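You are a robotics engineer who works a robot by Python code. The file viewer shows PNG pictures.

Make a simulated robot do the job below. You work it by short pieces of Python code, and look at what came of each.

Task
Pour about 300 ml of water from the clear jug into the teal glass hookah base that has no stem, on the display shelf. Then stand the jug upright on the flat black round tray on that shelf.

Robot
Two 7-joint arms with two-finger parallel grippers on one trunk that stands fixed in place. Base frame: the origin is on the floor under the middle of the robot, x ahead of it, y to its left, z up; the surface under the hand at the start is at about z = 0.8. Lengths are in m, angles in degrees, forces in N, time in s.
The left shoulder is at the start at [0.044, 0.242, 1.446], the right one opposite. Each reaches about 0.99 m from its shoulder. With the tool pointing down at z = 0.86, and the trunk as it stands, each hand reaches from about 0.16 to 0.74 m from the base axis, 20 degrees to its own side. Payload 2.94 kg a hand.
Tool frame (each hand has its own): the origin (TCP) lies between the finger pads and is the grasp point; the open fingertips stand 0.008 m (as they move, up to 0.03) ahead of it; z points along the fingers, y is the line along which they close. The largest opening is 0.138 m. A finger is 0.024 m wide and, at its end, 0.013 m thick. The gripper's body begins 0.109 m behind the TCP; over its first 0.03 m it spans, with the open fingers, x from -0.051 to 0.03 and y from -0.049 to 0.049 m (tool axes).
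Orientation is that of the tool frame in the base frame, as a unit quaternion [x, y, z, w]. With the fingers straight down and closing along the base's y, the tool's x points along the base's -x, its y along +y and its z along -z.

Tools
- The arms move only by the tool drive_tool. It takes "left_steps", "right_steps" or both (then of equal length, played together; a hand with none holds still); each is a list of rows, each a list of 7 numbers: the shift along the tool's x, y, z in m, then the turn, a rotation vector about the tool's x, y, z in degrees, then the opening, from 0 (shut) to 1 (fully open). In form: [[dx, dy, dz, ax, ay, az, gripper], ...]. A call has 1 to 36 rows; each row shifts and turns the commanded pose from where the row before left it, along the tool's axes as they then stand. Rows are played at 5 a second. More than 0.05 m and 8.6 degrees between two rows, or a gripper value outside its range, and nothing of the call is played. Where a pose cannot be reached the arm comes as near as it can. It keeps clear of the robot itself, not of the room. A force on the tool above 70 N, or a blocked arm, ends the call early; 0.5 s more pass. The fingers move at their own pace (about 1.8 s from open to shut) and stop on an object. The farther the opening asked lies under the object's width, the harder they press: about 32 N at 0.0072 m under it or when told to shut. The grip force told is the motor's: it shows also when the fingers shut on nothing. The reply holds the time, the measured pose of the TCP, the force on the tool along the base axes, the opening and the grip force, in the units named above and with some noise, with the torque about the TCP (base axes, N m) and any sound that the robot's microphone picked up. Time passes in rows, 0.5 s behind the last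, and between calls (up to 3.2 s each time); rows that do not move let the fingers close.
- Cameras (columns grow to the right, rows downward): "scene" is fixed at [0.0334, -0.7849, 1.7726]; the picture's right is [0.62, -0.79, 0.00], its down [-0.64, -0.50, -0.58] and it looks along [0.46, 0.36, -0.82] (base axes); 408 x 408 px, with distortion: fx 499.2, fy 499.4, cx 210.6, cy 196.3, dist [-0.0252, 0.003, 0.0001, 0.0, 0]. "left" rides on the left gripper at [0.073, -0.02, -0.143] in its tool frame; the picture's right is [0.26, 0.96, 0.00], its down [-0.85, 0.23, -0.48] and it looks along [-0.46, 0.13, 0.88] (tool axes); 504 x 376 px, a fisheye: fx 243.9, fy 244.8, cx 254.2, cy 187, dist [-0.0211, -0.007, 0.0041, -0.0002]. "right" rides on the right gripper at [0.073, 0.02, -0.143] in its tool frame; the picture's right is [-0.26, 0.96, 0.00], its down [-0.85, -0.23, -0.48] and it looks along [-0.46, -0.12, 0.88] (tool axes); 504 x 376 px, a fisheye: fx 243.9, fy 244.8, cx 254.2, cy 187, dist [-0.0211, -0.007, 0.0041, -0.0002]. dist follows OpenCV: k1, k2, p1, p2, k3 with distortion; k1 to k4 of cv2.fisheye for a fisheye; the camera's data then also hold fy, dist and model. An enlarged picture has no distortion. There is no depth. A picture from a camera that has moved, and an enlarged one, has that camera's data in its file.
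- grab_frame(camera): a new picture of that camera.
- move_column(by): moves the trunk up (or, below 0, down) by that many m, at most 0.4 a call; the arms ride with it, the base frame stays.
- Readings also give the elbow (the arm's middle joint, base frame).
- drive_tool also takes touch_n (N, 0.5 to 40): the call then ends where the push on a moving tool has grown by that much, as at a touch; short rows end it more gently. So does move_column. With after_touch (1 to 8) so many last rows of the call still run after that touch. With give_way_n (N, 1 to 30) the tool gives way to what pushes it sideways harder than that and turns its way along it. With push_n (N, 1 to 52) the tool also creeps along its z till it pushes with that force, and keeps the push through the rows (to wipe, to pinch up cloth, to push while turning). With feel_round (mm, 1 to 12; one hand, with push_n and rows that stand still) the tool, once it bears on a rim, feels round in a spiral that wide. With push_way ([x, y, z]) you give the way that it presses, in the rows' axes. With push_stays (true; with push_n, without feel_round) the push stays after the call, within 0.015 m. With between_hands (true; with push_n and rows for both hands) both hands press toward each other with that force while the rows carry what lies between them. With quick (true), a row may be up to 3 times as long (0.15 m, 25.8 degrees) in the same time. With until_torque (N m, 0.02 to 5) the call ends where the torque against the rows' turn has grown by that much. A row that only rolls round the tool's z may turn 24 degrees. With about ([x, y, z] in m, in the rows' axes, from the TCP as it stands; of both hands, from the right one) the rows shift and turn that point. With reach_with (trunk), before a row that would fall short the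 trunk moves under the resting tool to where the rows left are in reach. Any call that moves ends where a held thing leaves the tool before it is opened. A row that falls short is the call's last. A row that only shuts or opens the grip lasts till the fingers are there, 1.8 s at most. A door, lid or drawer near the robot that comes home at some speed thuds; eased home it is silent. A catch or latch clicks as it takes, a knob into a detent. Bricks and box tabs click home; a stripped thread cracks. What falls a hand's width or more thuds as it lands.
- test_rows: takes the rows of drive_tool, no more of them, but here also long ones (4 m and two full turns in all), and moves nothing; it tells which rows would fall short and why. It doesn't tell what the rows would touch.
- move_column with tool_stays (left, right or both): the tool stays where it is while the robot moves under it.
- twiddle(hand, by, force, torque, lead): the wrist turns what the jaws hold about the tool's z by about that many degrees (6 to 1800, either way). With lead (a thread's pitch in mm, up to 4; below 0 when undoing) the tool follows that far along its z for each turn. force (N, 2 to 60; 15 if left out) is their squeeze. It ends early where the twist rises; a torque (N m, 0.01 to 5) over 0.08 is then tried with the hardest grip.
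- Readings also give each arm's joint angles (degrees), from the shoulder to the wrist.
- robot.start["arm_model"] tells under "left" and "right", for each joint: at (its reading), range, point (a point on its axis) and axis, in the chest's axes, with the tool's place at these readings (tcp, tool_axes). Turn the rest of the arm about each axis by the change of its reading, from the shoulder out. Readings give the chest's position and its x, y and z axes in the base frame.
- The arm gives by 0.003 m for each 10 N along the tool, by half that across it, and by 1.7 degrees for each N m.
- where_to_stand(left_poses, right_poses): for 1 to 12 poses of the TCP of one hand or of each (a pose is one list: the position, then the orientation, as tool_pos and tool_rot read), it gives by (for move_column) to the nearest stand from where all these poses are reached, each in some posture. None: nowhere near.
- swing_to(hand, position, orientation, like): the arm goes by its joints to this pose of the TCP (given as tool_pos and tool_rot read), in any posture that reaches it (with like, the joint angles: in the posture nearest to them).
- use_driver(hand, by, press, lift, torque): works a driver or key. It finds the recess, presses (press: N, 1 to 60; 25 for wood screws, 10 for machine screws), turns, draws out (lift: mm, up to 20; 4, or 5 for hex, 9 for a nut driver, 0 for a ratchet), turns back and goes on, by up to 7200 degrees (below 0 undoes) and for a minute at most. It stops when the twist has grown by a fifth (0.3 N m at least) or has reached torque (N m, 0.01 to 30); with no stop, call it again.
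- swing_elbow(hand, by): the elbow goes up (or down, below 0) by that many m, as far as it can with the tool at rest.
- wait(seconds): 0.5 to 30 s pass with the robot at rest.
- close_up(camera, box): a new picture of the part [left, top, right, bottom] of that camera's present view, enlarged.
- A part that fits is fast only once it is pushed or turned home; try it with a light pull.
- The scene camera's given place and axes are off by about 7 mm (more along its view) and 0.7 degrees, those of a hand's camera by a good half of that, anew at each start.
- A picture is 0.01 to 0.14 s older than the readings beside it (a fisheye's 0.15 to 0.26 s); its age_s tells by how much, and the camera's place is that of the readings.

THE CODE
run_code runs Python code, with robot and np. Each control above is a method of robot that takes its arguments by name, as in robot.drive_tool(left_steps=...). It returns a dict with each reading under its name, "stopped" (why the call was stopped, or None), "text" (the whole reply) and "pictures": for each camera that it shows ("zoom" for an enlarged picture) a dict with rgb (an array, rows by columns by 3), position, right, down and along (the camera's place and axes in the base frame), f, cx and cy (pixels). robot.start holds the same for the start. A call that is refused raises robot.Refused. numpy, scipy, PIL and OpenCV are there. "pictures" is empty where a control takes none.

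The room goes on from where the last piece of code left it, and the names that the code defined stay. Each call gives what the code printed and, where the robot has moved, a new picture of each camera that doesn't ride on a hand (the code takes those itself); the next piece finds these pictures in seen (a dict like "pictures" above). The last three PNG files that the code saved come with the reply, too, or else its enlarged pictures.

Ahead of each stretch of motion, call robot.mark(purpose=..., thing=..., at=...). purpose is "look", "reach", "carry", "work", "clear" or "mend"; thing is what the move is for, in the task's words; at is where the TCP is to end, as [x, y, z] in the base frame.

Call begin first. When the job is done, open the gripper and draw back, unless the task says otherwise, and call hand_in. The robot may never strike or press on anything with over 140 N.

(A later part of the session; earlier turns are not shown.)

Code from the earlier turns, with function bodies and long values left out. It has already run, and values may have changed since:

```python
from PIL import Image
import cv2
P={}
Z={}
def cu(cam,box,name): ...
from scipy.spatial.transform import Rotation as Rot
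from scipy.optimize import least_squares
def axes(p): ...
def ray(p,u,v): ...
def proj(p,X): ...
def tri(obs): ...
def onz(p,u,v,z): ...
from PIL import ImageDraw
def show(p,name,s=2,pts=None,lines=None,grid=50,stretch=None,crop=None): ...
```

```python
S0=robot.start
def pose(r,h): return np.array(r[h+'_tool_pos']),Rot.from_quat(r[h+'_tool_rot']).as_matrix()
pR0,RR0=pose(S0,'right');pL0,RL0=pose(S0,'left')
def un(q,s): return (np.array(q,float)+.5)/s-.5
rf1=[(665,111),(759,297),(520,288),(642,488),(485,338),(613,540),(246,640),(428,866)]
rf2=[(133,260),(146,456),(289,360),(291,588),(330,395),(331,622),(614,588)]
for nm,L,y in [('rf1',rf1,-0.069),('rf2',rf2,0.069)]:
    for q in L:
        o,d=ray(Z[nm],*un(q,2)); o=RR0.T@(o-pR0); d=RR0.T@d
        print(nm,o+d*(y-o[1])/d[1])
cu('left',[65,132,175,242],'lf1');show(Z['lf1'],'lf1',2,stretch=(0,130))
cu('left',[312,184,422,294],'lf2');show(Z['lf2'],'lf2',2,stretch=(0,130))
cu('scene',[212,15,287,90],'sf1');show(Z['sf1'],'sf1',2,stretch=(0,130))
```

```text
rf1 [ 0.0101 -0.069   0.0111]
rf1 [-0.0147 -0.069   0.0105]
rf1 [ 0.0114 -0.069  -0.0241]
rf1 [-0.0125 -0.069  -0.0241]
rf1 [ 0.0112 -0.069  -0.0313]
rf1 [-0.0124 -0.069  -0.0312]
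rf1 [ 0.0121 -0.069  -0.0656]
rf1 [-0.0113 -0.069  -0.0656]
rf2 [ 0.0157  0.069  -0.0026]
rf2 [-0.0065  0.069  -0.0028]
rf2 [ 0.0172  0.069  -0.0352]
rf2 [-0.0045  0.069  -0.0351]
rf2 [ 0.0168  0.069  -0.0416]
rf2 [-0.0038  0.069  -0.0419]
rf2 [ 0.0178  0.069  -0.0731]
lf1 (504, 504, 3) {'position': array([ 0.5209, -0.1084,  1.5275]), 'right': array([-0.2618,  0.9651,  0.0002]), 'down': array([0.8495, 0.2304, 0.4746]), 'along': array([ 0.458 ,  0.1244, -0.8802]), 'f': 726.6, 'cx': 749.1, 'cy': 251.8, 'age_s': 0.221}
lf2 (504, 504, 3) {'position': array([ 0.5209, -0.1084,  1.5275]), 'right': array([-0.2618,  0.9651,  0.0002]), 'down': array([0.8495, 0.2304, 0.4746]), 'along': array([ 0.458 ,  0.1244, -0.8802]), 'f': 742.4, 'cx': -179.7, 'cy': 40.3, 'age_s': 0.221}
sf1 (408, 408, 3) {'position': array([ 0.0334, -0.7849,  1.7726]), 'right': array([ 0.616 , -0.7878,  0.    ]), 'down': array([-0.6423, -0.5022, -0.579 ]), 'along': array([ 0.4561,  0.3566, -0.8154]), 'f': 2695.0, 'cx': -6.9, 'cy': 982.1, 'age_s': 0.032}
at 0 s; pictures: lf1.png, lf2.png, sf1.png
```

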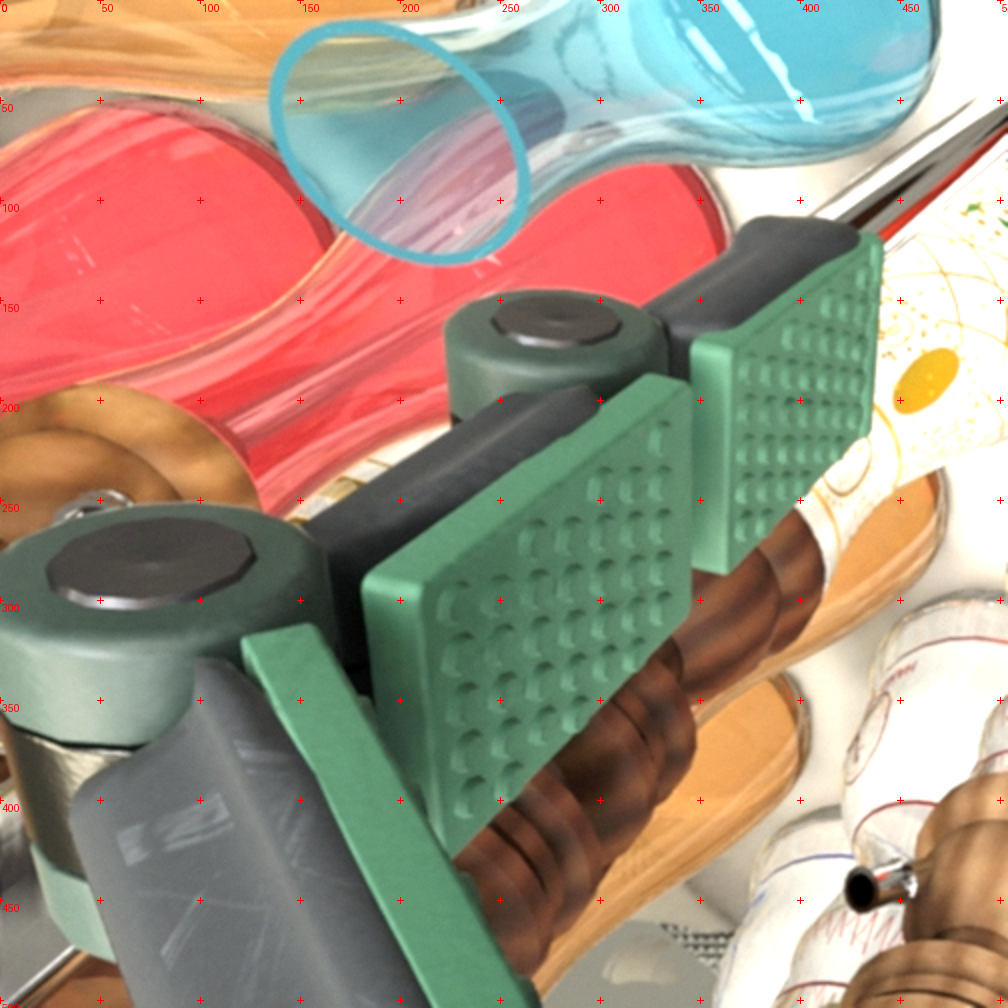

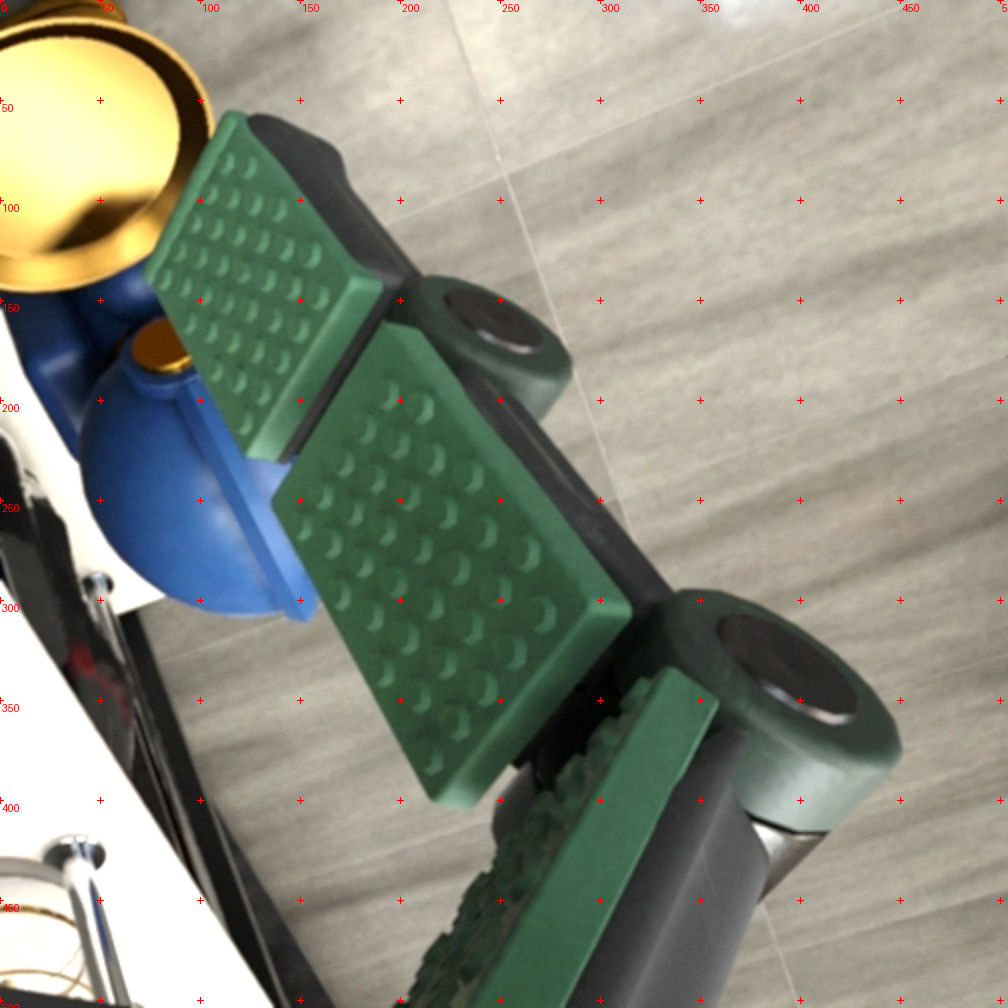

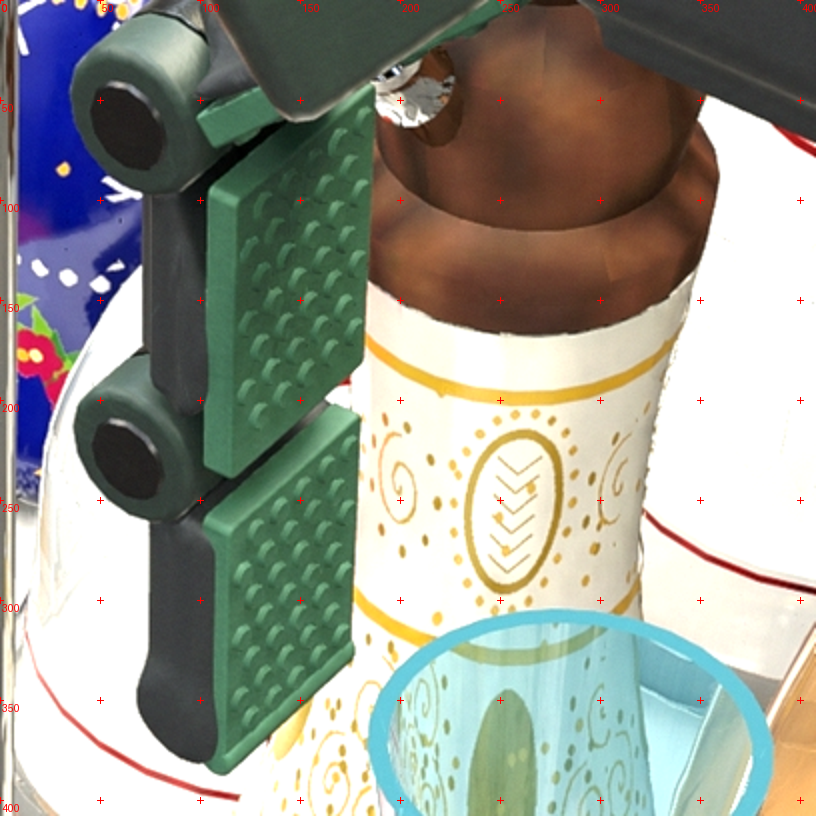

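```python
def cor(p,c):
    q=dict(p); A=axes(p)
    q['position']=np.array(p['position'])+A.T@c[:3]
    A2=Rot.from_rotvec(c[3:]).as_matrix().T@A
    q['right'],q['down'],q['along']=A2
    return q
def contours(p,th):
    g=cv2.GaussianBlur(p['rgb'].mean(2),(0,0),1)
    cs,_=cv2.findContours((g<th).astype(np.uint8),cv2.RETR_LIST,cv2.CHAIN_APPROX_NONE)
    return sorted(cs,key=cv2.contourArea,reverse=True)
circ=[] # (name,pic,points)
def addc(n,pic,pts,s): circ.append((n,pic,un(pts,s)))
addc('rim','sj',[(650,60),(560,75),(480,108),(400,160),(345,230),(317,310),(312,400),(335,490),(400,580),(480,642),(560,683),(660,706),(780,709),(880,683),(970,637),(760,62),(880,97)],3)
addc('wat','sj',[(670,391),(560,407),(470,455),(400,520),(352,610),(345,670),(375,780),(450,870),(550,930),(680,954),(800,935),(900,885),(975,795),(1005,680),(995,610),(950,530),(870,452),(780,408)],3)
addc('bot','sj',[(660,1203),(550,1190),(450,1135),(375,1055),(350,980),(760,1190),(860,1135),(920,1050)],3)
addc('rim','rj',[(550,377),(450,390),(350,440),(280,515),(235,600),(220,690),(680,420),(750,500),(780,590),(775,690),(735,790),(660,858)],2)
addc('wat','rj',[(410,779),(310,750),(245,690),(218,620),(215,550),(250,455),(330,377),(440,341),(540,360),(620,435),(654,540),(630,640),(560,728),(480,768)],2)
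addc('bot','rj',[(400,290),(330,300),(250,345),(205,410),(187,490)],2)
addc('rim','lj2',[(220,268),(150,282),(100,330),(70,410),(70,500),(310,283),(390,325),(470,405),(530,500),(565,600),(573,690),(555,770),(500,830),(430,851)],2)
addc('wat','lj2',[(460,399),(400,422),(360,475),(344,540),(360,635),(410,730),(500,812),(620,842),(700,795),(728,700),(712,590),(650,485),(550,412)],2)
addc('mouth','sf1',[(555,616),(470,635),(405,680),(378,745),(650,627),(730,675),(765,745),(752,805)],2)
addc('mouth','lf1',[(355,25),(300,48),(276,105),(300,180),(360,238),(440,261),(505,238),(525,185),(500,110),(435,48)],2)
addc('mouth','rf2',[(275,643),(205,665),(160,710),(155,755),(190,792),(240,801),(310,775),(350,720),(340,668)],2)
addc('mouth','sg',[(250,375),(200,390),(178,425),(200,462),(260,480),(315,460),(333,428),(310,392)],2)
for pic,c0 in [('st',(201,198)),('rt',(260,266)),('lj',(239,168))]:
    cs=[c for c in contours(Z[pic],115) if cv2.pointPolygonTest(c,c0,False)>0]
    print(pic,[len(c) for c in cs])
    o=cs[-2][:,0]; h=cs[-1][:,0]
    if pic=='lj': o=o[(o[:,1]<215)&(o[:,0]<260)]
    addc('tray',pic,o[::len(o)//16],1); addc('hole',pic,h[::len(h)//10],1)
pads=[]
for nm,L,sy in [('rf1',rf1,-1),('rf2',rf2,1)]:
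    for i,q in enumerate(L): pads.append((nm,'R',sy,i,un(q,2)))
for i,q in enumerate([(883,238),(869,436),(731,347),(727,574),(690,384),(691,611),(420,587)]): pads.append(('lf1','L',-1,i,un(q,2)))
for i,q in enumerate([(227,110),(144,274),(354,277),(246,457),(386,322),(271,503),(595,601),(433,805)]): pads.append(('lf2','L',1,i,un(q,2)))
for i,q in [(0,(225,774)),(1,(355,655)),(2,(224,530)),(3,(359,415)),(4,(230,477)),(5,(363,362)),(6,(232,197)),(7,(374,85))]: pads.append(('sf1','R',1,i,un(q,2)))
CI={'s':0,'l':1,'r':2}
names=['jx','jy','rimz','rimr','watz','watr','botz','botr','mx','my','mz','mr','tx','ty','tz','tr','hz','hr','z1','z2','z3','z4','w','y']
x0=np.r_[np.zeros(18),[.533,-.503,.965,.058,.888,.052,.8,.05,.712,-.398,1.085,.035,.418,-.641,.81,.08,.8,.015,.008,-.026,-.033,-.067,.0115,.0695]]
th=np.linspace(0,2*np.pi,181)
def circle(cx,cy,z,r): return np.c_[cx+r*np.cos(th),cy+r*np.sin(th),np.full_like(th,z)]
def getc(g,n):
    return {'rim':(g['jx'],g['jy'],g['rimz'],g['rimr']),'wat':(g['jx'],g['jy'],g['watz'],g['watr']),'bot':(g['jx'],g['jy'],g['botz'],g['botr']),
     'mouth':(g['mx'],g['my'],g['mz'],g['mr']),'tray':(g['tx'],g['ty'],g['tz'],g['tr']),'hole':(g['tx'],g['ty'],g['hz'],g['hr'])}[n]
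def circ_res(p,pts,c):
    d=np.c_[(pts[:,0]-p['cx'])/p['f'],(pts[:,1]-p['cy'])/p['f'],np.ones(len(pts))]@axes(p)
    o=p['position']; X=o+d*((c[2]-o[2])/d[:,2])[:,None]
    a=np.arctan2(X[:,1]-c[1],X[:,0]-c[0])
    f=lambda a:proj(p,np.c_[c[0]+c[3]*np.cos(a),c[1]+c[3]*np.sin(a),np.full_like(a,c[2])])
    q=f(a); t=f(a+.01)-q; t/=np.linalg.norm(t,axis=1)[:,None]
    e=pts-q; return e[:,0]*t[:,1]-e[:,1]*t[:,0]
def res(x,verbose=False):
    C=x[:18].reshape(3,6); g=dict(zip(names,x[18:])); R=[]
    R+=list(C[0]/np.r_[.004,.004,.007,[np.radians(.45)]*3])
    for k in (1,2): R+=list(C[k]/np.r_[.0025,.0025,.004,[np.radians(.27)]*3])
    R+=[(g['z1']-.008)/.0007,(g['y']-.0695)/.0005,(g['botz']-g['hz'])/.003]
    for n,pic,pts in circ:
        e=circ_res(cor(Z[pic],C[CI[pic[0]]]),pts,getc(g,n)); R+=list(e/1.5)
        if verbose: print(n,pic,round(e.std(),2),round(e.mean(),2))
    E=[]
    for pic,h,sy,i,q in pads:
        X=np.array([g['w']*(1 if i%2==0 else -1),sy*g['y'],g['z%d'%(i//2+1)]])
        X=(pR0+RR0@X) if h=='R' else (pL0+RL0@X)
        e=proj(cor(Z[pic],C[CI[pic[0]]]),X)[0]-q; R+=list(e/2.5); E.append(e)
    if verbose: print('pads',np.std(E))
    return np.array(R)
sol=least_squares(res,x0,x_scale=0.01)
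res(sol.x,True)
C=sol.x[:18].reshape(3,6);G=dict(zip(names,sol.x[18:]))
sd=np.sqrt(np.diag(np.linalg.inv(sol.jac.T@sol.jac)))
print(C[:,:3],np.degrees(C[:,3:]))
for n,s in zip(names,sd[18:]): print(n,round(G[n],4),round(s,4))
```

```text
st [893, 175]
rt [949, 189]
lj [618, 105]
rim sj 0.61 -0.09
wat sj 0.9 0.42
bot sj 0.75 0.26
rim rj 1.33 0.06
wat rj 0.73 0.35
bot rj 0.8 -0.42
rim lj2 0.93 0.07
wat lj2 1.04 -1.08
mouth sf1 0.92 -0.17
mouth lf1 0.47 0.03
mouth rf2 0.64 0.3
mouth sg 0.54 -0.12
tray st 1.21 -0.5
hole st 0.71 0.05
tray rt 0.34 0.5
hole rt 0.32 -0.17
tray lj 0.48 -0.0
hole lj 0.59 0.19
pads 2.3285703432146807
[[ 0.0088 -0.0071 -0.0005]
 [ 0.0019 -0.0031 -0.0005]
 [-0.0024  0.0016  0.0026]] [[-0.293  -0.15    0.2727]
 [ 0.287   0.1393  0.0676]
 [ 0.3494 -0.0558 -0.0415]]
jx 0.5326 0.001
jy -0.5041 0.0008
rimz 0.9661 0.0019
rimr 0.059 0.0002
watz 0.8839 0.0022
watr 0.0525 0.0002
botz 0.7974 0.003
botr 0.0508 0.0005
mx 0.7145 0.001
my -0.4009 0.0007
mz 1.0811 0.0017
mr 0.0361 0.0002
tx 0.416 0.0012
ty -0.6424 0.001
tz 0.8005 0.0028
tr 0.0753 0.0003
hz 0.7962 0.0027
hr 0.0151 0.0001
z1 0.008 0.0007
z2 -0.0249 0.0008
z3 -0.0319 0.0008
z4 -0.0654 0.0008
w 0.0117 0.0001
y 0.0698 0.0004
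at 0 s; pictures: none, as the robot has not moved
```

```python
def cz(n): return cor(Z[n],C[CI[n[0]]])
def cp(n): return cor(P[n],C[CI[n[0]]])
J=np.array([G['jx'],G['jy'],0])
def pol(X):
    d=X-J; return 'r=%.4f a=%.1f z=%.4f'%(np.hypot(d[0],d[1]),np.degrees(np.arctan2(d[1],d[0])),X[2])
print('spout sj')
for q in [(880,97),(1040,185),(1120,235),(1165,280),(1172,320),(1150,370),(1110,450),(1050,560)]: print(pol(onz(cz('sj'),*un(q,3),G['rimz'])))
print('spout rj')
for q in [(660,858),(580,905),(500,927),(420,948),(370,956),(325,945),(295,895),(260,820),(235,760)]: print(pol(onz(cz('rj'),*un(q,2),G['rimz'])))
print('spout lj')
for q in [(90,570),(120,660),(140,735),(170,778),(215,800),(300,828)]: print(pol(onz(cz('lj2'),*un(q,2),G['rimz'])))
def T(*obs): 
    X,e=tri([(cz(n),*un(q,s)) for n,q,s in obs]); return X,e,pol(X)
print('750 end',T(('sj',(607,347),3),('rj',(634,686),2)))
print('750 end2',T(('sj',(713,347),3),('rj',(584,742),2)))
print('875 end',T(('sj',(657,291),3),('rj',(630,731),2)))
print('handle tip',T(('sj',(105,975),3),('rj',(562,152),2),('lj2',(852,462),2)))
print('handle root+',T(('sj',(312,427),3),('rj',(675,425),2),('lj2',(536,467),2)))
print('handle root-',T(('sj',(358,555),3),('rj',(583,375),2),('lj2',(452,373),2)))
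# handle outline in its plane
def onplane(p,q,n,X0):
    o,d=ray(p,*q); return o+d*((X0-o)@n)/(d@n)
for a in [141]:
    a=np.radians(a); n=np.array([-np.sin(a),np.cos(a),0])
    for q in [(310,427),(200,445),(120,470),(60,525),(40,590),(55,760),(75,950),(105,985),(135,940),(118,640),(170,595),(300,565)]:
        print(q,pol(onplane(cz('sj'),un(q,3),n,J)))
print('shelf edge')
for q in [(333,10),(370,300),(405,550),(440,800)]: print(onz(cp('scene'),*un(q,2),.797))
# top view
def top(p,z,name):
    xs=np.linspace(1.2,0.0,900); ys=np.linspace(0.1,-1.1,900)
    X,Y=np.meshgrid(xs,ys,indexing='ij'); q=proj(p,np.c_[X.ravel(),Y.ravel(),np.full(X.size,z)]).astype(np.float32).reshape(900,900,2)
    im=Image.fromarray(cv2.remap(p['rgb'],q[...,0],q[...,1],cv2.INTER_CUBIC)); d=ImageDraw.Draw(im)
    for i in range(13):
        d.text((2,i*75),'%.1f'%(1.2-i*.1),fill=(255,0,0)); d.text((i*75,2),'%.1f'%(.1-i*.1),fill=(255,0,0))
        for j in range(13): d.ellipse([i*75-1,j*75-1,i*75+1,j*75+1],fill=(255,0,0))
    im.save(name)
top(cp('right'),.80,'tr.png');top(cp('scene'),.80,'ts.png');top(cp('left'),.80,'tl.png')
```

```text
spout sj
r=0.0585 a=8.3 z=0.9661
r=0.0622 a=-18.9 z=0.9661
r=0.0680 a=-30.9 z=0.9661
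r=0.0714 a=-38.9 z=0.9661
r=0.0705 a=-44.8 z=0.9661
r=0.0658 a=-52.2 z=0.9661
r=0.0605 a=-65.9 z=0.9661
r=0.0590 a=-86.9 z=0.9661
spout rj
r=0.0588 a=27.1 z=0.9661
r=0.0592 a=8.0 z=0.9661
r=0.0600 a=-9.4 z=0.9661
r=0.0657 a=-25.1 z=0.9661
r=0.0703 a=-33.7 z=0.9661
r=0.0718 a=-42.2 z=0.9661
r=0.0658 a=-52.8 z=0.9661
r=0.0602 a=-69.8 z=0.9661
r=0.0593 a=-84.2 z=0.9661
spout lj
r=0.0589 a=-75.9 z=0.9661
r=0.0623 a=-58.6 z=0.9661
r=0.0704 a=-46.5 z=0.9661
r=0.0724 a=-38.5 z=0.9661
r=0.0682 a=-30.4 z=0.9661
r=0.0613 a=-13.0 z=0.9661
750 end (array([ 0.5706, -0.4631,  0.893 ]), [0.0001, 0.0001], 'r=0.0560 a=47.1 z=0.8930')
750 end2 (array([ 0.5815, -0.4766,  0.8926]), [0.0001, 0.0001], 'r=0.0561 a=29.4 z=0.8926')
875 end (array([ 0.5764, -0.4681,  0.9066]), [0.0002, 0.0002], 'r=0.0568 a=39.4 z=0.9066')
handle tip (array([ 0.4608, -0.4465,  0.8205]), [0.0019, 0.0028, 0.0028], 'r=0.0920 a=141.3 z=0.8205')
handle root+ (array([ 0.4956, -0.4593,  0.954 ]), [0.0005, 0.0005, 0.0001], 'r=0.0581 a=129.5 z=0.9540')
handle root- (array([ 0.4813, -0.4775,  0.954 ]), [0.0006, 0.0009, 0.0005], 'r=0.0577 a=152.6 z=0.9540')
(310, 427) r=0.0608 a=141.0 z=0.9718
(200, 445) r=0.0773 a=141.0 z=0.9727
(120, 470) r=0.0894 a=141.0 z=0.9703
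(60, 525) r=0.0986 a=141.0 z=0.9589
(40, 590) r=0.1020 a=141.0 z=0.9424
(55, 760) r=0.1006 a=141.0 z=0.8931
(75, 950) r=0.0984 a=141.0 z=0.8327
(105, 985) r=0.0936 a=141.0 z=0.8192
(135, 940) r=0.0884 a=141.0 z=0.8320
(118, 640) r=0.0902 a=141.0 z=0.9242
(170, 595) r=0.0820 a=141.0 z=0.9339
(300, 565) r=0.0618 a=141.0 z=0.9350
shelf edge
[1.1042 0.2288 0.797 ]
[ 0.6583 -0.2197  0.797 ]
[ 0.409  -0.4749  0.797 ]
[ 0.227  -0.6611  0.797 ]
at 0 s; pictures: tr.png, ts.png, tl.png
```

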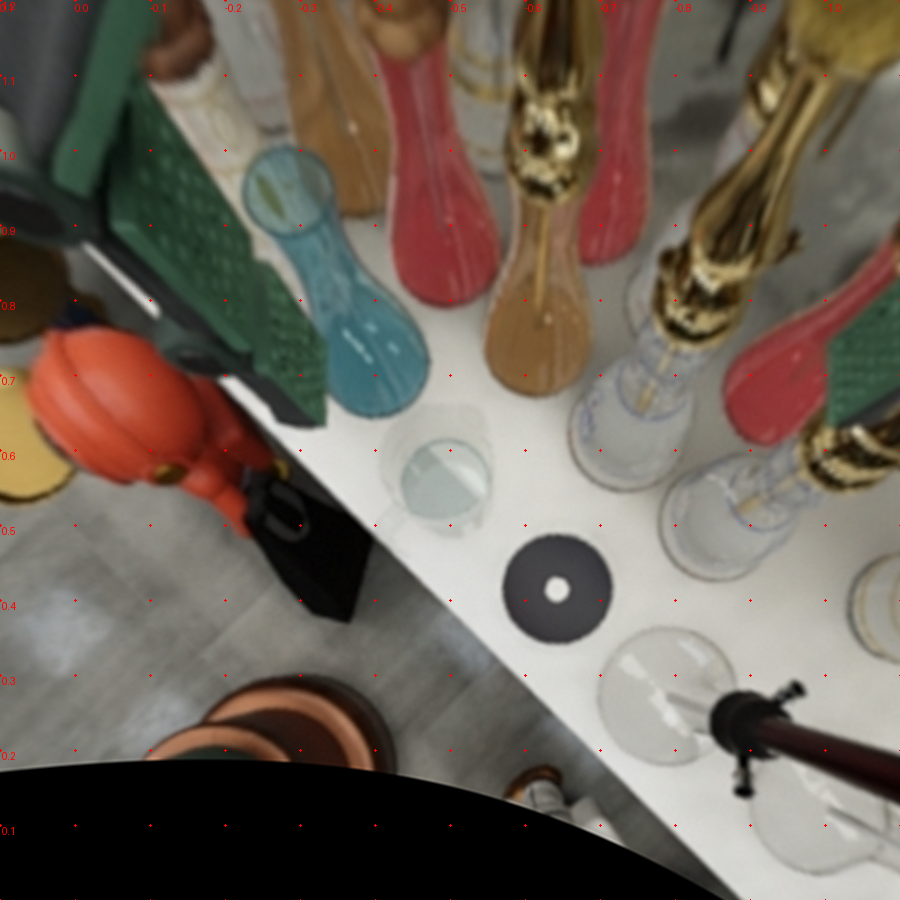

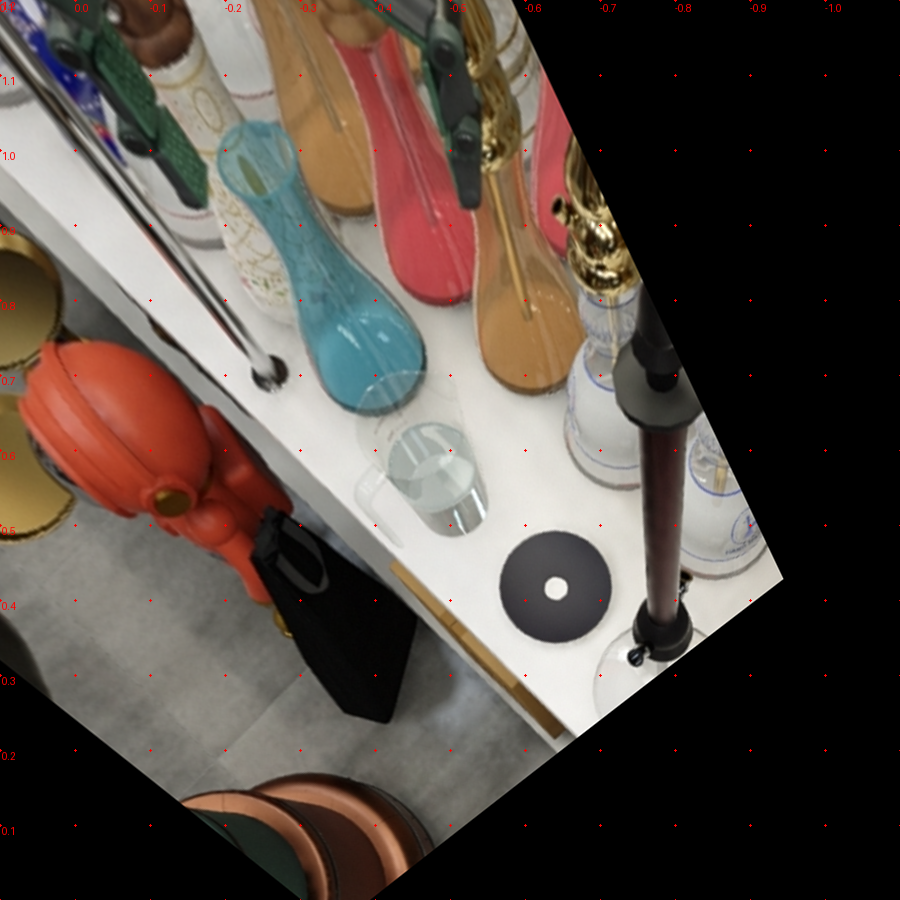

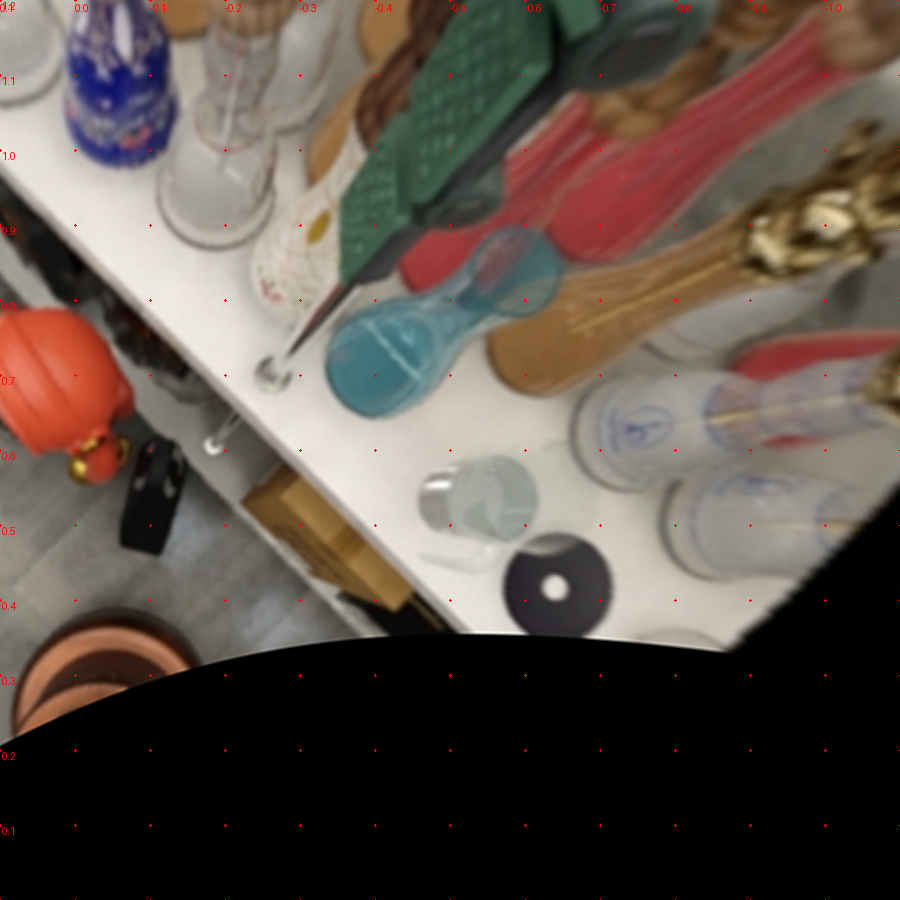

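```python
from scipy.spatial.transform import Slerp
AM=S0['arm_model']['right']
def fk(q,chest=None,cax=None):
    chest=np.array(S0['chest position']) if chest is None else chest
    cax=np.array(S0['chest axes']).T if cax is None else cax
    R=np.eye(3);t=np.zeros(3);pts=[];axs=[]
    for i in range(7):
        p=np.array(AM['point'][i]);a=np.array(AM['axis'][i]);a/=np.linalg.norm(a)
        pts.append(chest+cax@(R@p+t));axs.append(cax@R@a)
        Ri=Rot.from_rotvec(a*np.radians(q[i]-AM['at'][i])).as_matrix()
        t=R@(p-Ri@p)+t;R=R@Ri
    return chest+cax@(R@np.array(AM['tcp'])+t),cax@R@np.array(AM['tool_axes']).T,np.array(pts),np.array(axs)
q0=np.array(S0['right_joint angles']);print(fk(q0)[:3])
def RT(psi,al):
    p,a=np.radians([psi,al])
    z=np.array([np.cos(a)*np.cos(p),np.cos(a)*np.sin(p),-np.sin(a)]);x=np.array([np.sin(a)*np.cos(p),np.sin(a)*np.sin(p),np.cos(a)])
    return np.c_[x,np.cross(z,x),z]
lo,hi=np.array(AM['range']).T
def ik(p,R,qi,dz=0,w=1e-4):
    ch=np.array(S0['chest position'])+[0,0,dz]
    def f(q):
        a,b,_,_=fk(q,ch); return np.r_[(a-p)*10,Rot.from_matrix(b@R.T).as_rotvec()*2,(q-qi)*w]
    s=least_squares(f,np.clip(qi,lo+.01,hi-.01),bounds=(lo,hi)); return s.x,np.linalg.norm(s.fun[:6]),fk(s.x,ch)[2][3]
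def rows_from(p0,R0,poses,g):
    rows=[]
    for i,(p,R) in enumerate(poses):
        rows.append([*map(float,R0.T@(p-p0)),*map(float,Rot.from_matrix(R0.T@R).as_rotvec(degrees=True)),float(g[i] if np.ndim(g) else g)]);p0,R0=p,R
    return rows
PSI=-39.2;AL=5
Rg=RT(PSI,AL);pg=np.array([G['jx'],G['jy'],.875])-Rg[:,2]*.005
ppre=pg-Rg[:,2]*.085+[0,0,.015]
rng=np.random.default_rng(0)
for dz in (0,-.15):
  for k in range(8):
    q,e,el=ik(ppre,Rg,rng.uniform(lo,hi)*.6+.4*q0,dz)
    if e<1e-2: print(dz,q.round(0),el)
M=np.array([G['mx'],G['my'],G['mz']])
lip_t=Rg.T@(np.array([G['jx']+.072*np.cos(np.radians(PSI)),G['jy']+.072*np.sin(np.radians(PSI)),.966])-pg);print(lip_t)
def pourpose(t,psi=-12,back=.012,up=.025):
    R=RT(psi,AL+t);h=np.array([np.cos(np.radians(psi)),np.sin(np.radians(psi)),0])
    return M-h*back+[0,0,up]-R@lip_t,R
ptray=np.array([G['tx'],G['ty'],.877])
poses=[(np.array([.42,-.53,1.25]),RT(230,75)),(np.array([.44,-.47,1.1]),RT(285,45)),(ppre,Rg),(pg,Rg),(pg+[0,0,.08],Rg),(np.array([.55,-.40,1.07]),RT(-18,20)),pourpose(45),pourpose(63),pourpose(40),(np.array([.52,-.42,1.05]),RT(-25,5)),(ptray+[0,0,.05],RT(-48,5)),(ptray,RT(-48,5))]
print(pourpose(45)[0],pourpose(63)[0])
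print(robot.test_rows(right_steps=rows_from(pR0,RR0,poses,1)))
```

```text
(array([ 0.4195, -0.6026,  1.3801]), array([[-1.    ,  0.0003,  0.0007],
       [ 0.0003,  1.    , -0.0005],
       [-0.0007, -0.0005, -1.    ]]), array([[ 0.0228, -0.1735,  1.4209],
       [ 0.0197, -0.2474,  1.4212],
       [ 0.0235, -0.3448,  1.4769],
       [ 0.0636, -0.5695,  1.6095],
       [ 0.1767, -0.5778,  1.6292],
       [ 0.4193, -0.6025,  1.6372],
       [ 0.4194, -0.6025,  1.5822]]))
0 [ -5.  37. -38. 100. 117.  75. 106.] [ 0.0142 -0.4579  1.1099]
0 [-17.   9.  -7. 101.  97.  42.  95.] [-0.0662 -0.2977  1.0589]
0 [ -8.  30. -36.  78. -77. -67. -54.] [-0.0094 -0.4182  1.0878]
0 [-10.  26. -30.  78. -82. -62. -55.] [-0.0221 -0.3992  1.0801]
0 [ -2.  38. -50.  79. -67. -77. -51.] [ 0.0275 -0.4565  1.1088]
0 [ 12.  46. -76.  82. -49. -91. -42.] [ 0.1039 -0.4944  1.1489]
-0.15 [ 12.  60. -71. 111. -45. -98. -57.] [ 0.0992 -0.5551  1.0682]
-0.15 [-18. -20.  26. 121. 164.  11.   7.] [-0.053  -0.1276  0.9226]
-0.15 [  24.   64.  -87.  112.  -38. -105.  -49.] [ 0.1475 -0.5607  1.1016]
-0.15 [-15.  35. -18. 127. 126.  69.  79.] [-0.0489 -0.4524  0.9639]
-0.15 [-20.  21.  -7. 127. 124.  55.  70.] [-0.0817 -0.375   0.9326]
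-0.15 [-18. -20.  26. 121. 164.  11.   7.] [-0.053  -0.1276  0.9226]
[0.0969 0.     0.0688]
[ 0.5869 -0.3738  1.0965] [ 0.5897 -0.3744  1.1336]
{'stopped': None, 'text': 'right hand would fall short: row 2, 3, 4, 5, 6, 7, 8, 9, 10, 11, 12 (row 2: joint 1, 2 at its end (1 is at the shoulder); short by 0.027 m and 10.0 degrees; another posture of the arm reaches the last pose; with reach_with the robot looks for a place from which the rows are in reach)', 'right hand would fall short': 'row 2, 3, 4, 5, 6, 7, 8, 9, 10, 11, 12 (row 2: joint 1, 2 at its end (1 is at the shoulder); short by 0.027 m and 10.0 degrees; another posture of the arm reaches the last pose; with reach_with the robot looks for a place from which the rows are in reach)', 'pictures': {}}
at 0 s; pictures: scene
```

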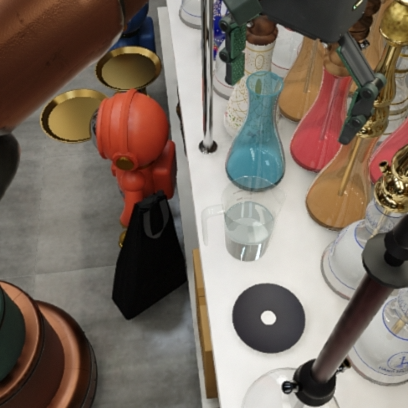

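```python
def family(p,R,dz,n=25):
    out=[]
    for k in range(n):
        q,e,el=ik(p,R,rng.uniform(lo,hi),dz)
        if e<3e-3: out.append(np.r_[q,el])
    out=np.array(out)
    if len(out): out=out[np.lexsort((out[:,9],np.sign(out[:,5])))]
    for o in out: print('  ',o[:7].round(0),o[7:].round(2))
for dz in (0,-.2):
    print('pour',dz);family(*pourpose(62),dz)
    print('grasp',dz);family(pg,Rg,dz)
```

```text
pour 0
   [  48.  -15.   41.  104.  -32. -108.  157.] [ 0.3  -0.13  1.18]
   [  58.  -20.   56.  103.  -42. -101.  148.] [ 0.31 -0.09  1.22]
   [  28.   53.  -22.  117.   46.  -98. -126.] [ 0.21 -0.52  1.24]
   [  29.   54.  -23.  117.   46.  -97. -126.] [ 0.21 -0.53  1.24]
   [107. -15. 126.  99. -72. -63. 123.] [ 0.36 -0.05  1.47]
   [110. -12. 132.  99. -75. -59. 121.] [ 0.37 -0.05  1.49]
   [  80.   82.  -97.  121.   62.  -57. -101.] [ 0.23 -0.56  1.5 ]
   [119.  -2. 147.  98. -84. -46. 118.] [ 0.37 -0.09  1.56]
   [ 45. -14.  56. 116. 149. 110. -42.] [ 0.29 -0.15  1.16]
   [  27.   36.    7.  103. -149.  109.   19.] [ 0.22 -0.45  1.17]
   [  34.   62.  -21.  100. -124.   89.   40.] [ 0.21 -0.55  1.3 ]
   [  43.   71.  -38.  100. -116.   79.   46.] [ 0.22 -0.57  1.36]
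   [  77.   80.  -86.   99. -103.   58.   54.] [ 0.24 -0.56  1.49]
   [  88.   79. -101.   99.  -99.   52.   56.] [ 0.25 -0.55  1.52]
   [116.  -9. 147. 120. 119.  53. -87.] [ 0.36 -0.06  1.53]
   [116.  -9. 147. 120. 119.  53. -87.] [ 0.36 -0.06  1.53]
   [116.  -9. 147. 120. 119.  53. -87.] [ 0.36 -0.06  1.53]
   [ 113.   71. -139.   98.  -87.   34.   57.] [ 0.27 -0.49  1.6 ]
   [ 117.   67. -147.   98.  -82.   28.   56.] [ 0.28 -0.47  1.62]
grasp 0
   [  1. -12.  44.  78. 164. -15.   6.] [ 0.05 -0.19  1.05]
   [ 12. -23.  63.  87. 108. -18.  48.] [ 0.1  -0.12  1.07]
   [ 20.  46. -80.  68. -43. -82. -34.] [ 0.15 -0.49  1.16]
   [ 20.  46. -82.  68. -42. -83. -34.] [ 0.15 -0.49  1.16]
   [ 61. -10. 146.  86.  63. -67.  43.] [ 0.32 -0.15  1.2 ]
   [  41.   45. -120.   72.  -15.  -94.  -17.] [ 0.25 -0.47  1.21]
   [  54.   37. -147.   76.    6.  -97.   -0.] [ 0.32 -0.42  1.24]
   [ -3.  -8.  22.  86.  71.  18. 105.] [ 0.03 -0.21  1.05]
   [ -2.  -9.  23.  86.  68.  17. 107.] [ 0.04 -0.2   1.05]
   [ -2. -10.  24.  86.  66.  16. 108.] [ 0.04 -0.2   1.05]
   [  1. -14.  30.  84.  47.  14. 121.] [ 0.06 -0.17  1.05]
   [ 14. -22.  53.  72. -18.  20. 172.] [ 0.12 -0.12  1.08]
   [  2.  36. -34.  86. 118.  66. 111.] [ 0.06 -0.45  1.11]
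   [  47.  -21.  121.   64.  -85.   49. -159.] [ 0.25 -0.11  1.15]
   [ 23.  48. -71.  84. 140.  86. 127.] [ 0.17 -0.49  1.18]
   [ 27.  48. -78.  83. 143.  88. 130.] [ 0.19 -0.49  1.19]
   [ 29.  48. -81.  83. 146.  90. 132.] [ 0.2  -0.49  1.19]
   [ 39.  47. -97.  81. 156.  94. 141.] [ 0.25 -0.48  1.22]
pour -0.2
   [  49.   60.  -16.  117.   66. -115. -123.] [ 0.27 -0.53  1.15]
   [  82.  -12.   60.   98.  -58. -115.  142.] [ 0.38 -0.1   1.16]
   [  82.  -12.   60.   98.  -58. -115.  142.] [ 0.38 -0.1   1.16]
   [  89.  -15.   71.   98.  -65. -108.  138.] [ 0.38 -0.07  1.19]
   [113. -15. 105.  97. -83. -86. 132.] [ 0.35 -0.04  1.32]
   [ 120.   86. -114.  119.   91.  -65. -114.] [ 0.19 -0.54  1.42]
   [ -43.  139.   45.  111.  103.  -56. -119.] [ 0.17 -0.5   1.45]
   [ 82. -14.  70. 118. 115. 115. -61.] [ 0.38 -0.09  1.15]
   [  51.   59.   -7.   97. -122.  115.   34.] [ 0.28 -0.53  1.15]
   [ 99. -18.  91. 119. 105.  99. -67.] [ 0.36 -0.04  1.24]
   [  63.   77.  -36.   96. -102.   95.   42.] [ 0.24 -0.56  1.26]
   [ 70.  81. -48.  96. -97.  89.  43.] [ 0.23 -0.57  1.29]
   [ 90.  85. -77.  97. -89.  78.  44.] [ 0.21 -0.56  1.35]
   [101.  86. -91.  97. -86.  73.  44.] [ 0.21 -0.55  1.37]
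   [ 109.   86. -101.   97.  -83.   70.   44.] [ 0.2  -0.55  1.39]
   [ 111.   85. -105.   97.  -82.   68.   43.] [ 0.2  -0.54  1.4 ]
   [ 118.   84. -114.   97.  -80.   65.   43.] [ 0.2  -0.54  1.42]
   [-37. 146.  27.  91. -54.  49.  31.] [ 0.18 -0.47  1.48]
   [ 139.   76. -147.   97.  -66.   51.   38.] [ 0.19 -0.49  1.48]
   [ 139.   76. -147.   97.  -66.   51.   38.] [ 0.19 -0.49  1.48]
   [-35. 147.  24.  91. -52.  48.  29.] [ 0.18 -0.46  1.48]
   [-35. 147.  24.  91. -52.  48.  29.] [ 0.18 -0.46  1.48]
grasp -0.2
   [-10.  17.  -5. 102. -67. -45. -95.] [-0.02 -0.36  0.86]
   [-10.  21.  -9. 102. -65. -49. -92.] [-0.01 -0.38  0.87]
   [ 12.  63. -59. 106. -41. -86. -60.] [ 0.1  -0.56  1.03]
   [ 28.  69. -82. 108. -33. -94. -49.] [ 0.16 -0.58  1.09]
   [ 81. -23. 138. 121.  46. -59.  68.] [ 0.34 -0.05  1.1 ]
   [ 81. -23. 138. 121.  46. -59.  68.] [ 0.34 -0.05  1.1 ]
   [ 36.  70. -93. 109. -29. -97. -43.] [ 0.18 -0.57  1.11]
   [ 39.  70. -97. 109. -27. -98. -42.] [ 0.19 -0.57  1.12]
   [ 86. -16. 147. 121.  45. -66.  61.] [ 0.37 -0.08  1.14]
   [  75.   59. -147.  113.   -4. -106.  -12.] [ 0.32 -0.5   1.21]
   [  75.   59. -147.  113.   -4. -106.  -12.] [ 0.32 -0.5   1.21]
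   [   3.  -23.   45.  107. -147.   10.  -51.] [ 0.06 -0.12  0.87]
   [   3.  -23.   45.  107. -147.   10.  -51.] [ 0.06 -0.12  0.87]
   [-10.  30.  -4. 120. 136.  57.  69.] [-0.01 -0.44  0.9 ]
   [ -9.  36.  -8. 120. 137.  62.  73.] [-0.   -0.46  0.91]
at 0 s; pictures: none, as the robot has not moved
```

```python
OB={'darkred':(.27,-.79,.06),'g1':(.74,-.62,.06),'g2':(.63,-.74,.06),'g3':(.51,-.86,.06),'red':(.86,-.49,.06),'pat':(.84,-.30,.06),'pole':(.703,-.262,.015),'teal':(.7145,-.401,.04)}
for qi in ([-5,35,-42,80,-70,-70,-52],):
    q1,e,el=ik(ppre,Rg,np.array(qi,float));print(q1.round(0),e,el)
    for s in np.linspace(0,1,15):
        p,R,pts,_=fk(q0+(q1-q0)*s)
        print(round(s,2),p.round(3),R[:,2].round(2),'wr',pts[5].round(2),'el',pts[3].round(2),min([(round(float(np.hypot(p[0]-o[0],p[1]-o[1])-o[2]),3),k) for k,o in OB.items()]))
print('astro ear',tri([(cp('scene'),124,162.5),(cp('right'),403.5,109.5)]))
print('bag',tri([(cp('scene'),129,318),(cp('right'),330,60)]))
print('stem collar',tri([(cp('scene'),287,387),(cp('right'),141,41)]))
cu('right',[0,30,170,200],'x1');cu('scene',[290,130,408,330],'x2');cu('left',[0,60,130,330],'x3');
```

```text
[ -5.  34. -43.  79. -72. -72. -53.] 1.2666982682648299e-06 [ 0.0087 -0.4395  1.0983]
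0.0 [ 0.42  -0.603  1.38 ] [ 0. -0. -1.] wr [ 0.42 -0.6   1.64] el [ 0.06 -0.57  1.61] (0.18, 'darkred')
0.07 [ 0.413 -0.68   1.34 ] [ 0.01 -0.13 -0.99] wr [ 0.41 -0.65  1.59] el [ 0.06 -0.59  1.57] (0.121, 'darkred')
0.14 [ 0.4   -0.747  1.297] [-0.01 -0.26 -0.97] wr [ 0.4  -0.68  1.55] el [ 0.05 -0.6   1.53] (0.077, 'darkred')
0.21 [ 0.383 -0.803  1.254] [-0.05 -0.38 -0.92] wr [ 0.39 -0.71  1.49] el [ 0.05 -0.62  1.49] (0.053, 'darkred')
0.29 [ 0.365 -0.847  1.211] [-0.08 -0.5  -0.86] wr [ 0.39 -0.72  1.43] el [ 0.04 -0.62  1.45] (0.05, 'darkred')
0.36 [ 0.35  -0.877  1.17 ] [-0.11 -0.61 -0.79] wr [ 0.38 -0.72  1.37] el [ 0.04 -0.62  1.41] (0.058, 'darkred')
0.43 [ 0.34  -0.893  1.129] [-0.12 -0.7  -0.7 ] wr [ 0.37 -0.71  1.31] el [ 0.03 -0.62  1.37] (0.064, 'darkred')
0.5 [ 0.338 -0.894  1.09 ] [-0.1  -0.79 -0.6 ] wr [ 0.36 -0.69  1.25] el [ 0.03 -0.61  1.33] (0.064, 'darkred')
0.57 [ 0.344 -0.88   1.053] [-0.05 -0.86 -0.51] wr [ 0.36 -0.66  1.18] el [ 0.02 -0.6   1.29] (0.056, 'darkred')
0.64 [ 0.358 -0.849  1.016] [ 0.04 -0.91 -0.42] wr [ 0.35 -0.62  1.12] el [ 0.02 -0.58  1.25] (0.046, 'darkred')
0.71 [ 0.379 -0.802  0.982] [ 0.16 -0.93 -0.34] wr [ 0.34 -0.56  1.07] el [ 0.02 -0.56  1.21] (0.049, 'darkred')
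0.79 [ 0.403 -0.738  0.951] [ 0.3  -0.91 -0.27] wr [ 0.32 -0.5   1.02] el [ 0.01 -0.53  1.18] (0.083, 'darkred')
0.86 [ 0.428 -0.656  0.925] [ 0.47 -0.86 -0.21] wr [ 0.31 -0.44  0.98] el [ 0.01 -0.51  1.15] (0.147, 'darkred')
0.93 [ 0.449 -0.559  0.906] [ 0.63 -0.77 -0.15] wr [ 0.29 -0.36  0.94] el [ 0.01 -0.47  1.12] (0.196, 'g2')
1.0 [ 0.463 -0.447  0.898] [ 0.77 -0.63 -0.09] wr [ 0.26 -0.29  0.92] el [ 0.01 -0.44  1.1 ] (0.216, 'teal')
astro ear (array([ 0.6211, -0.0068,  0.6183]), [0.0024, 0.0024])
bag (array([ 0.3967, -0.1229,  0.0192]), [0.001, 0.001])
stem collar (array([ 0.2333, -0.7607,  1.1115]), [0.0003, 0.0003])
x1 (504, 504, 3) {'position': array([ 0.3463, -0.5853,  1.5232]), 'right': array([ 0.262 ,  0.9651, -0.0002]), 'down': array([ 0.8485, -0.2302,  0.4764]), 'along': array([ 0.4598, -0.125 , -0.8792]), 'f': 225.2, 'cx': 482.7, 'cy': 482.7, 'age_s': 0.194}
x2 (408, 408, 3) {'position': array([ 0.0334, -0.7849,  1.7726]), 'right': array([ 0.616 , -0.7878,  0.    ]), 'down': array([-0.6423, -0.5022, -0.579 ]), 'along': array([ 0.4561,  0.3566, -0.8154]), 'f': 1013.4, 'cx': -28.0, 'cy': 135.1, 'age_s': 0.032}
x3 (504, 504, 3) {'position': array([ 0.5209, -0.1084,  1.5275]), 'right': array([-0.2618,  0.9651,  0.0002]), 'down': array([0.8495, 0.2304, 0.4746]), 'along': array([ 0.458 ,  0.1244, -0.8802]), 'f': 117.5, 'cx': 251.8, 'cy': 251.8, 'age_s': 0.221}
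at 0 s; pictures: x1.png, x2.png, x3.png
```

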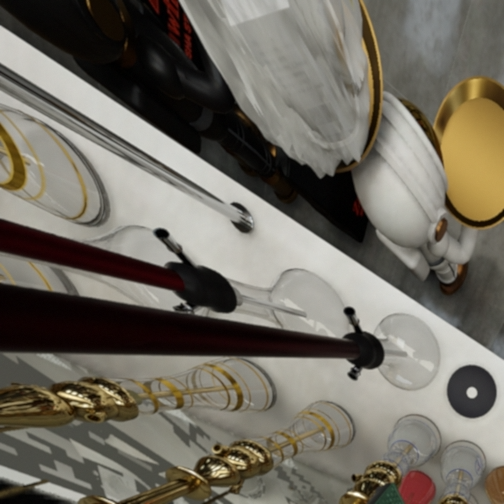

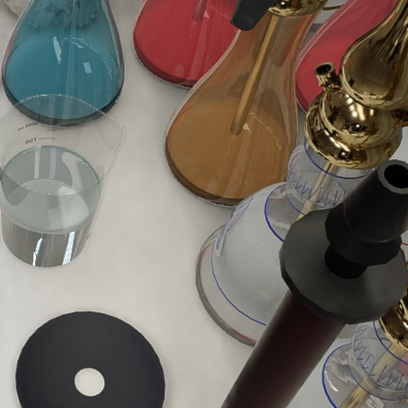

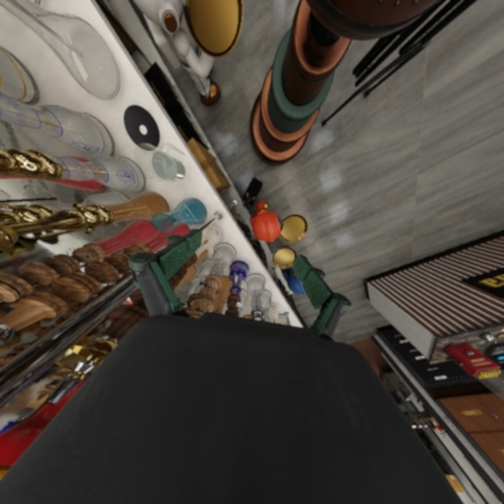

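```python
def bez(ctrl,s):
    c=[np.array(x,float) for x in ctrl]
    while len(c)>1: c=[a*(1-s)+b*s for a,b in zip(c[:-1],c[1:])]
    return c[0]
sl=Slerp([0,1],Rot.from_matrix([RR0,Rg]))
print(np.degrees((Rot.from_matrix(RR0.T@Rg)).magnitude()))
tail=[(pg,Rg),(pg+[0,0,.08],Rg),(np.array([.55,-.40,1.07]),RT(-18,20)),pourpose(45),pourpose(63),pourpose(40),(np.array([.52,-.42,1.05]),RT(-25,5)),(ptray+[0,0,.05],RT(-48,5)),(ptray,RT(-48,5))]
for nm,ctrl in [('line',[pR0,ppre]),('a',[pR0,[.40,-.52,1.2],[.38,-.42,.98],ppre]),('b',[pR0,[.42,-.60,1.1],[.38,-.42,1.0],ppre]),('c',[pR0,[.42,-.45,1.3],[.40,-.40,1.0],ppre])]:
    for on,of in [('slerp',lambda s:sl(s).as_matrix()),('joint',lambda s:fk(q0+(q1-q0)*s)[1]),('slerpfast',lambda s:sl(1-(1-s)**2).as_matrix())]:
        ps=[(bez(ctrl,s),of(s)) for s in np.linspace(0,1,21)[1:]]
        print(nm,on,robot.test_rows(right_steps=rows_from(pR0,RR0,ps+tail,1))['text'][:260])
```

```text
151.36194050612633
line slerp right hand would fall short: row 10, 11, 12, 13, 14, 15, 16, 17, 18, 19, 20, 21, 22, 23, 24, 25, 26, 27, 28, 29 (row 10: joint 1, 2 at its end (1 is at the shoulder); short by 0.006 m and 1.0 degrees; another posture of the arm reaches the last pose; with reac
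line joint right hand would fall short: row 9, 10, 11, 12, 13, 14, 15, 16, 17, 18, 19, 20, 21, 22, 23, 24, 25, 26, 27, 28, 29 (row 9: joint 1, 2 at its end (1 is at the shoulder); short by 0.006 m and 1.0 degrees; another posture of the arm reaches the last pose; with re
line slerpfast right hand would fall short: row 9, 10, 11, 12, 13, 14, 15, 16, 17, 18, 19, 20, 21, 22, 23, 24, 25, 26, 27, 28, 29 (row 9: joint 1, 2 at its end (1 is at the shoulder); short by 0.017 m and 5.0 degrees; another posture of the arm reaches the last pose; with re
a slerp right hand would fall short: row 10, 11, 12, 13, 14, 15, 16, 17, 18, 19, 20, 21, 22, 23, 24, 25, 26, 27, 28, 29 (row 10: joint 1, 2 at its end (1 is at the shoulder); short by 0.029 m and 8.0 degrees; another posture of the arm reaches the last pose; with reac
a joint right hand would fall short: row 9, 10, 11, 12, 13, 14, 15, 16, 17, 18, 19, 20, 21, 22, 23, 24, 25, 26, 27, 28, 29 (row 9: joint 1, 2 at its end (1 is at the shoulder); short by 0.021 m and 5.0 degrees; another posture of the arm reaches the last pose; with re
a slerpfast right hand would fall short: row 8, 9, 10, 11, 12, 13, 14, 15, 16, 17, 18, 19, 20, 21, 22, 23, 24, 25, 26, 27, 28, 29 (row 8: joint 1, 2 at its end (1 is at the shoulder); short by 0.015 m and 5.0 degrees; another posture of the arm reaches the last pose; with
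b slerp right hand would fall short: row 9, 10, 11, 12, 13, 14, 15, 16, 17, 18, 19, 20, 21, 22, 23, 24, 25, 26, 27, 28, 29 (row 9: joint 1, 2 at its end (1 is at the shoulder); short by 0.013 m and 4.0 degrees; another posture of the arm reaches the last pose; with re
b joint right hand would fall short: row 8, 9, 10, 11, 12, 13, 14, 15, 16, 17, 18, 19, 20, 21, 22, 23, 24, 25, 26, 27, 28, 29 (row 8: joint 1, 2 at its end (1 is at the shoulder); short by 0.003 m and 1.0 degrees; another posture of the arm reaches the last pose; with
b slerpfast right hand would fall short: row 8, 9, 10, 11, 12, 13, 14, 15, 16, 17, 18, 19, 20, 21, 22, 23, 24, 25, 26, 27, 28, 29 (row 8: joint 1, 2 at its end (1 is at the shoulder); short by 0.028 m and 9.0 degrees; another posture of the arm reaches the last pose; with
c slerp right hand would fall short: row 10, 11, 12, 13, 14, 15, 16, 17, 18, 19, 20, 21, 22, 23, 24, 25, 26, 27, 28, 29 (row 10: joint 1, 2 at its end (1 is at the shoulder); short by 0.024 m and 6.0 degrees; another posture of the arm reaches the last pose; with reac
c joint right hand would fall short: row 9, 10, 11, 12, 13, 14, 15, 16, 17, 18, 19, 20, 21, 22, 23, 24, 25, 26, 27, 28, 29 (row 9: joint 1, 2 at its end (1 is at the shoulder); short by 0.016 m and 4.0 degrees; another posture of the arm reaches the last pose; with re
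c slerpfast right hand would fall short: row 8, 9, 10, 11, 12, 13, 14, 15, 16, 17, 18, 19, 20, 21, 22, 23, 24, 25, 26, 27, 28, 29 (row 8: joint 1, 2 at its end (1 is at the shoulder); short by 0.006 m and 2.0 degrees; another posture of the arm reaches the last pose; with
at 0 s; pictures: scene
```

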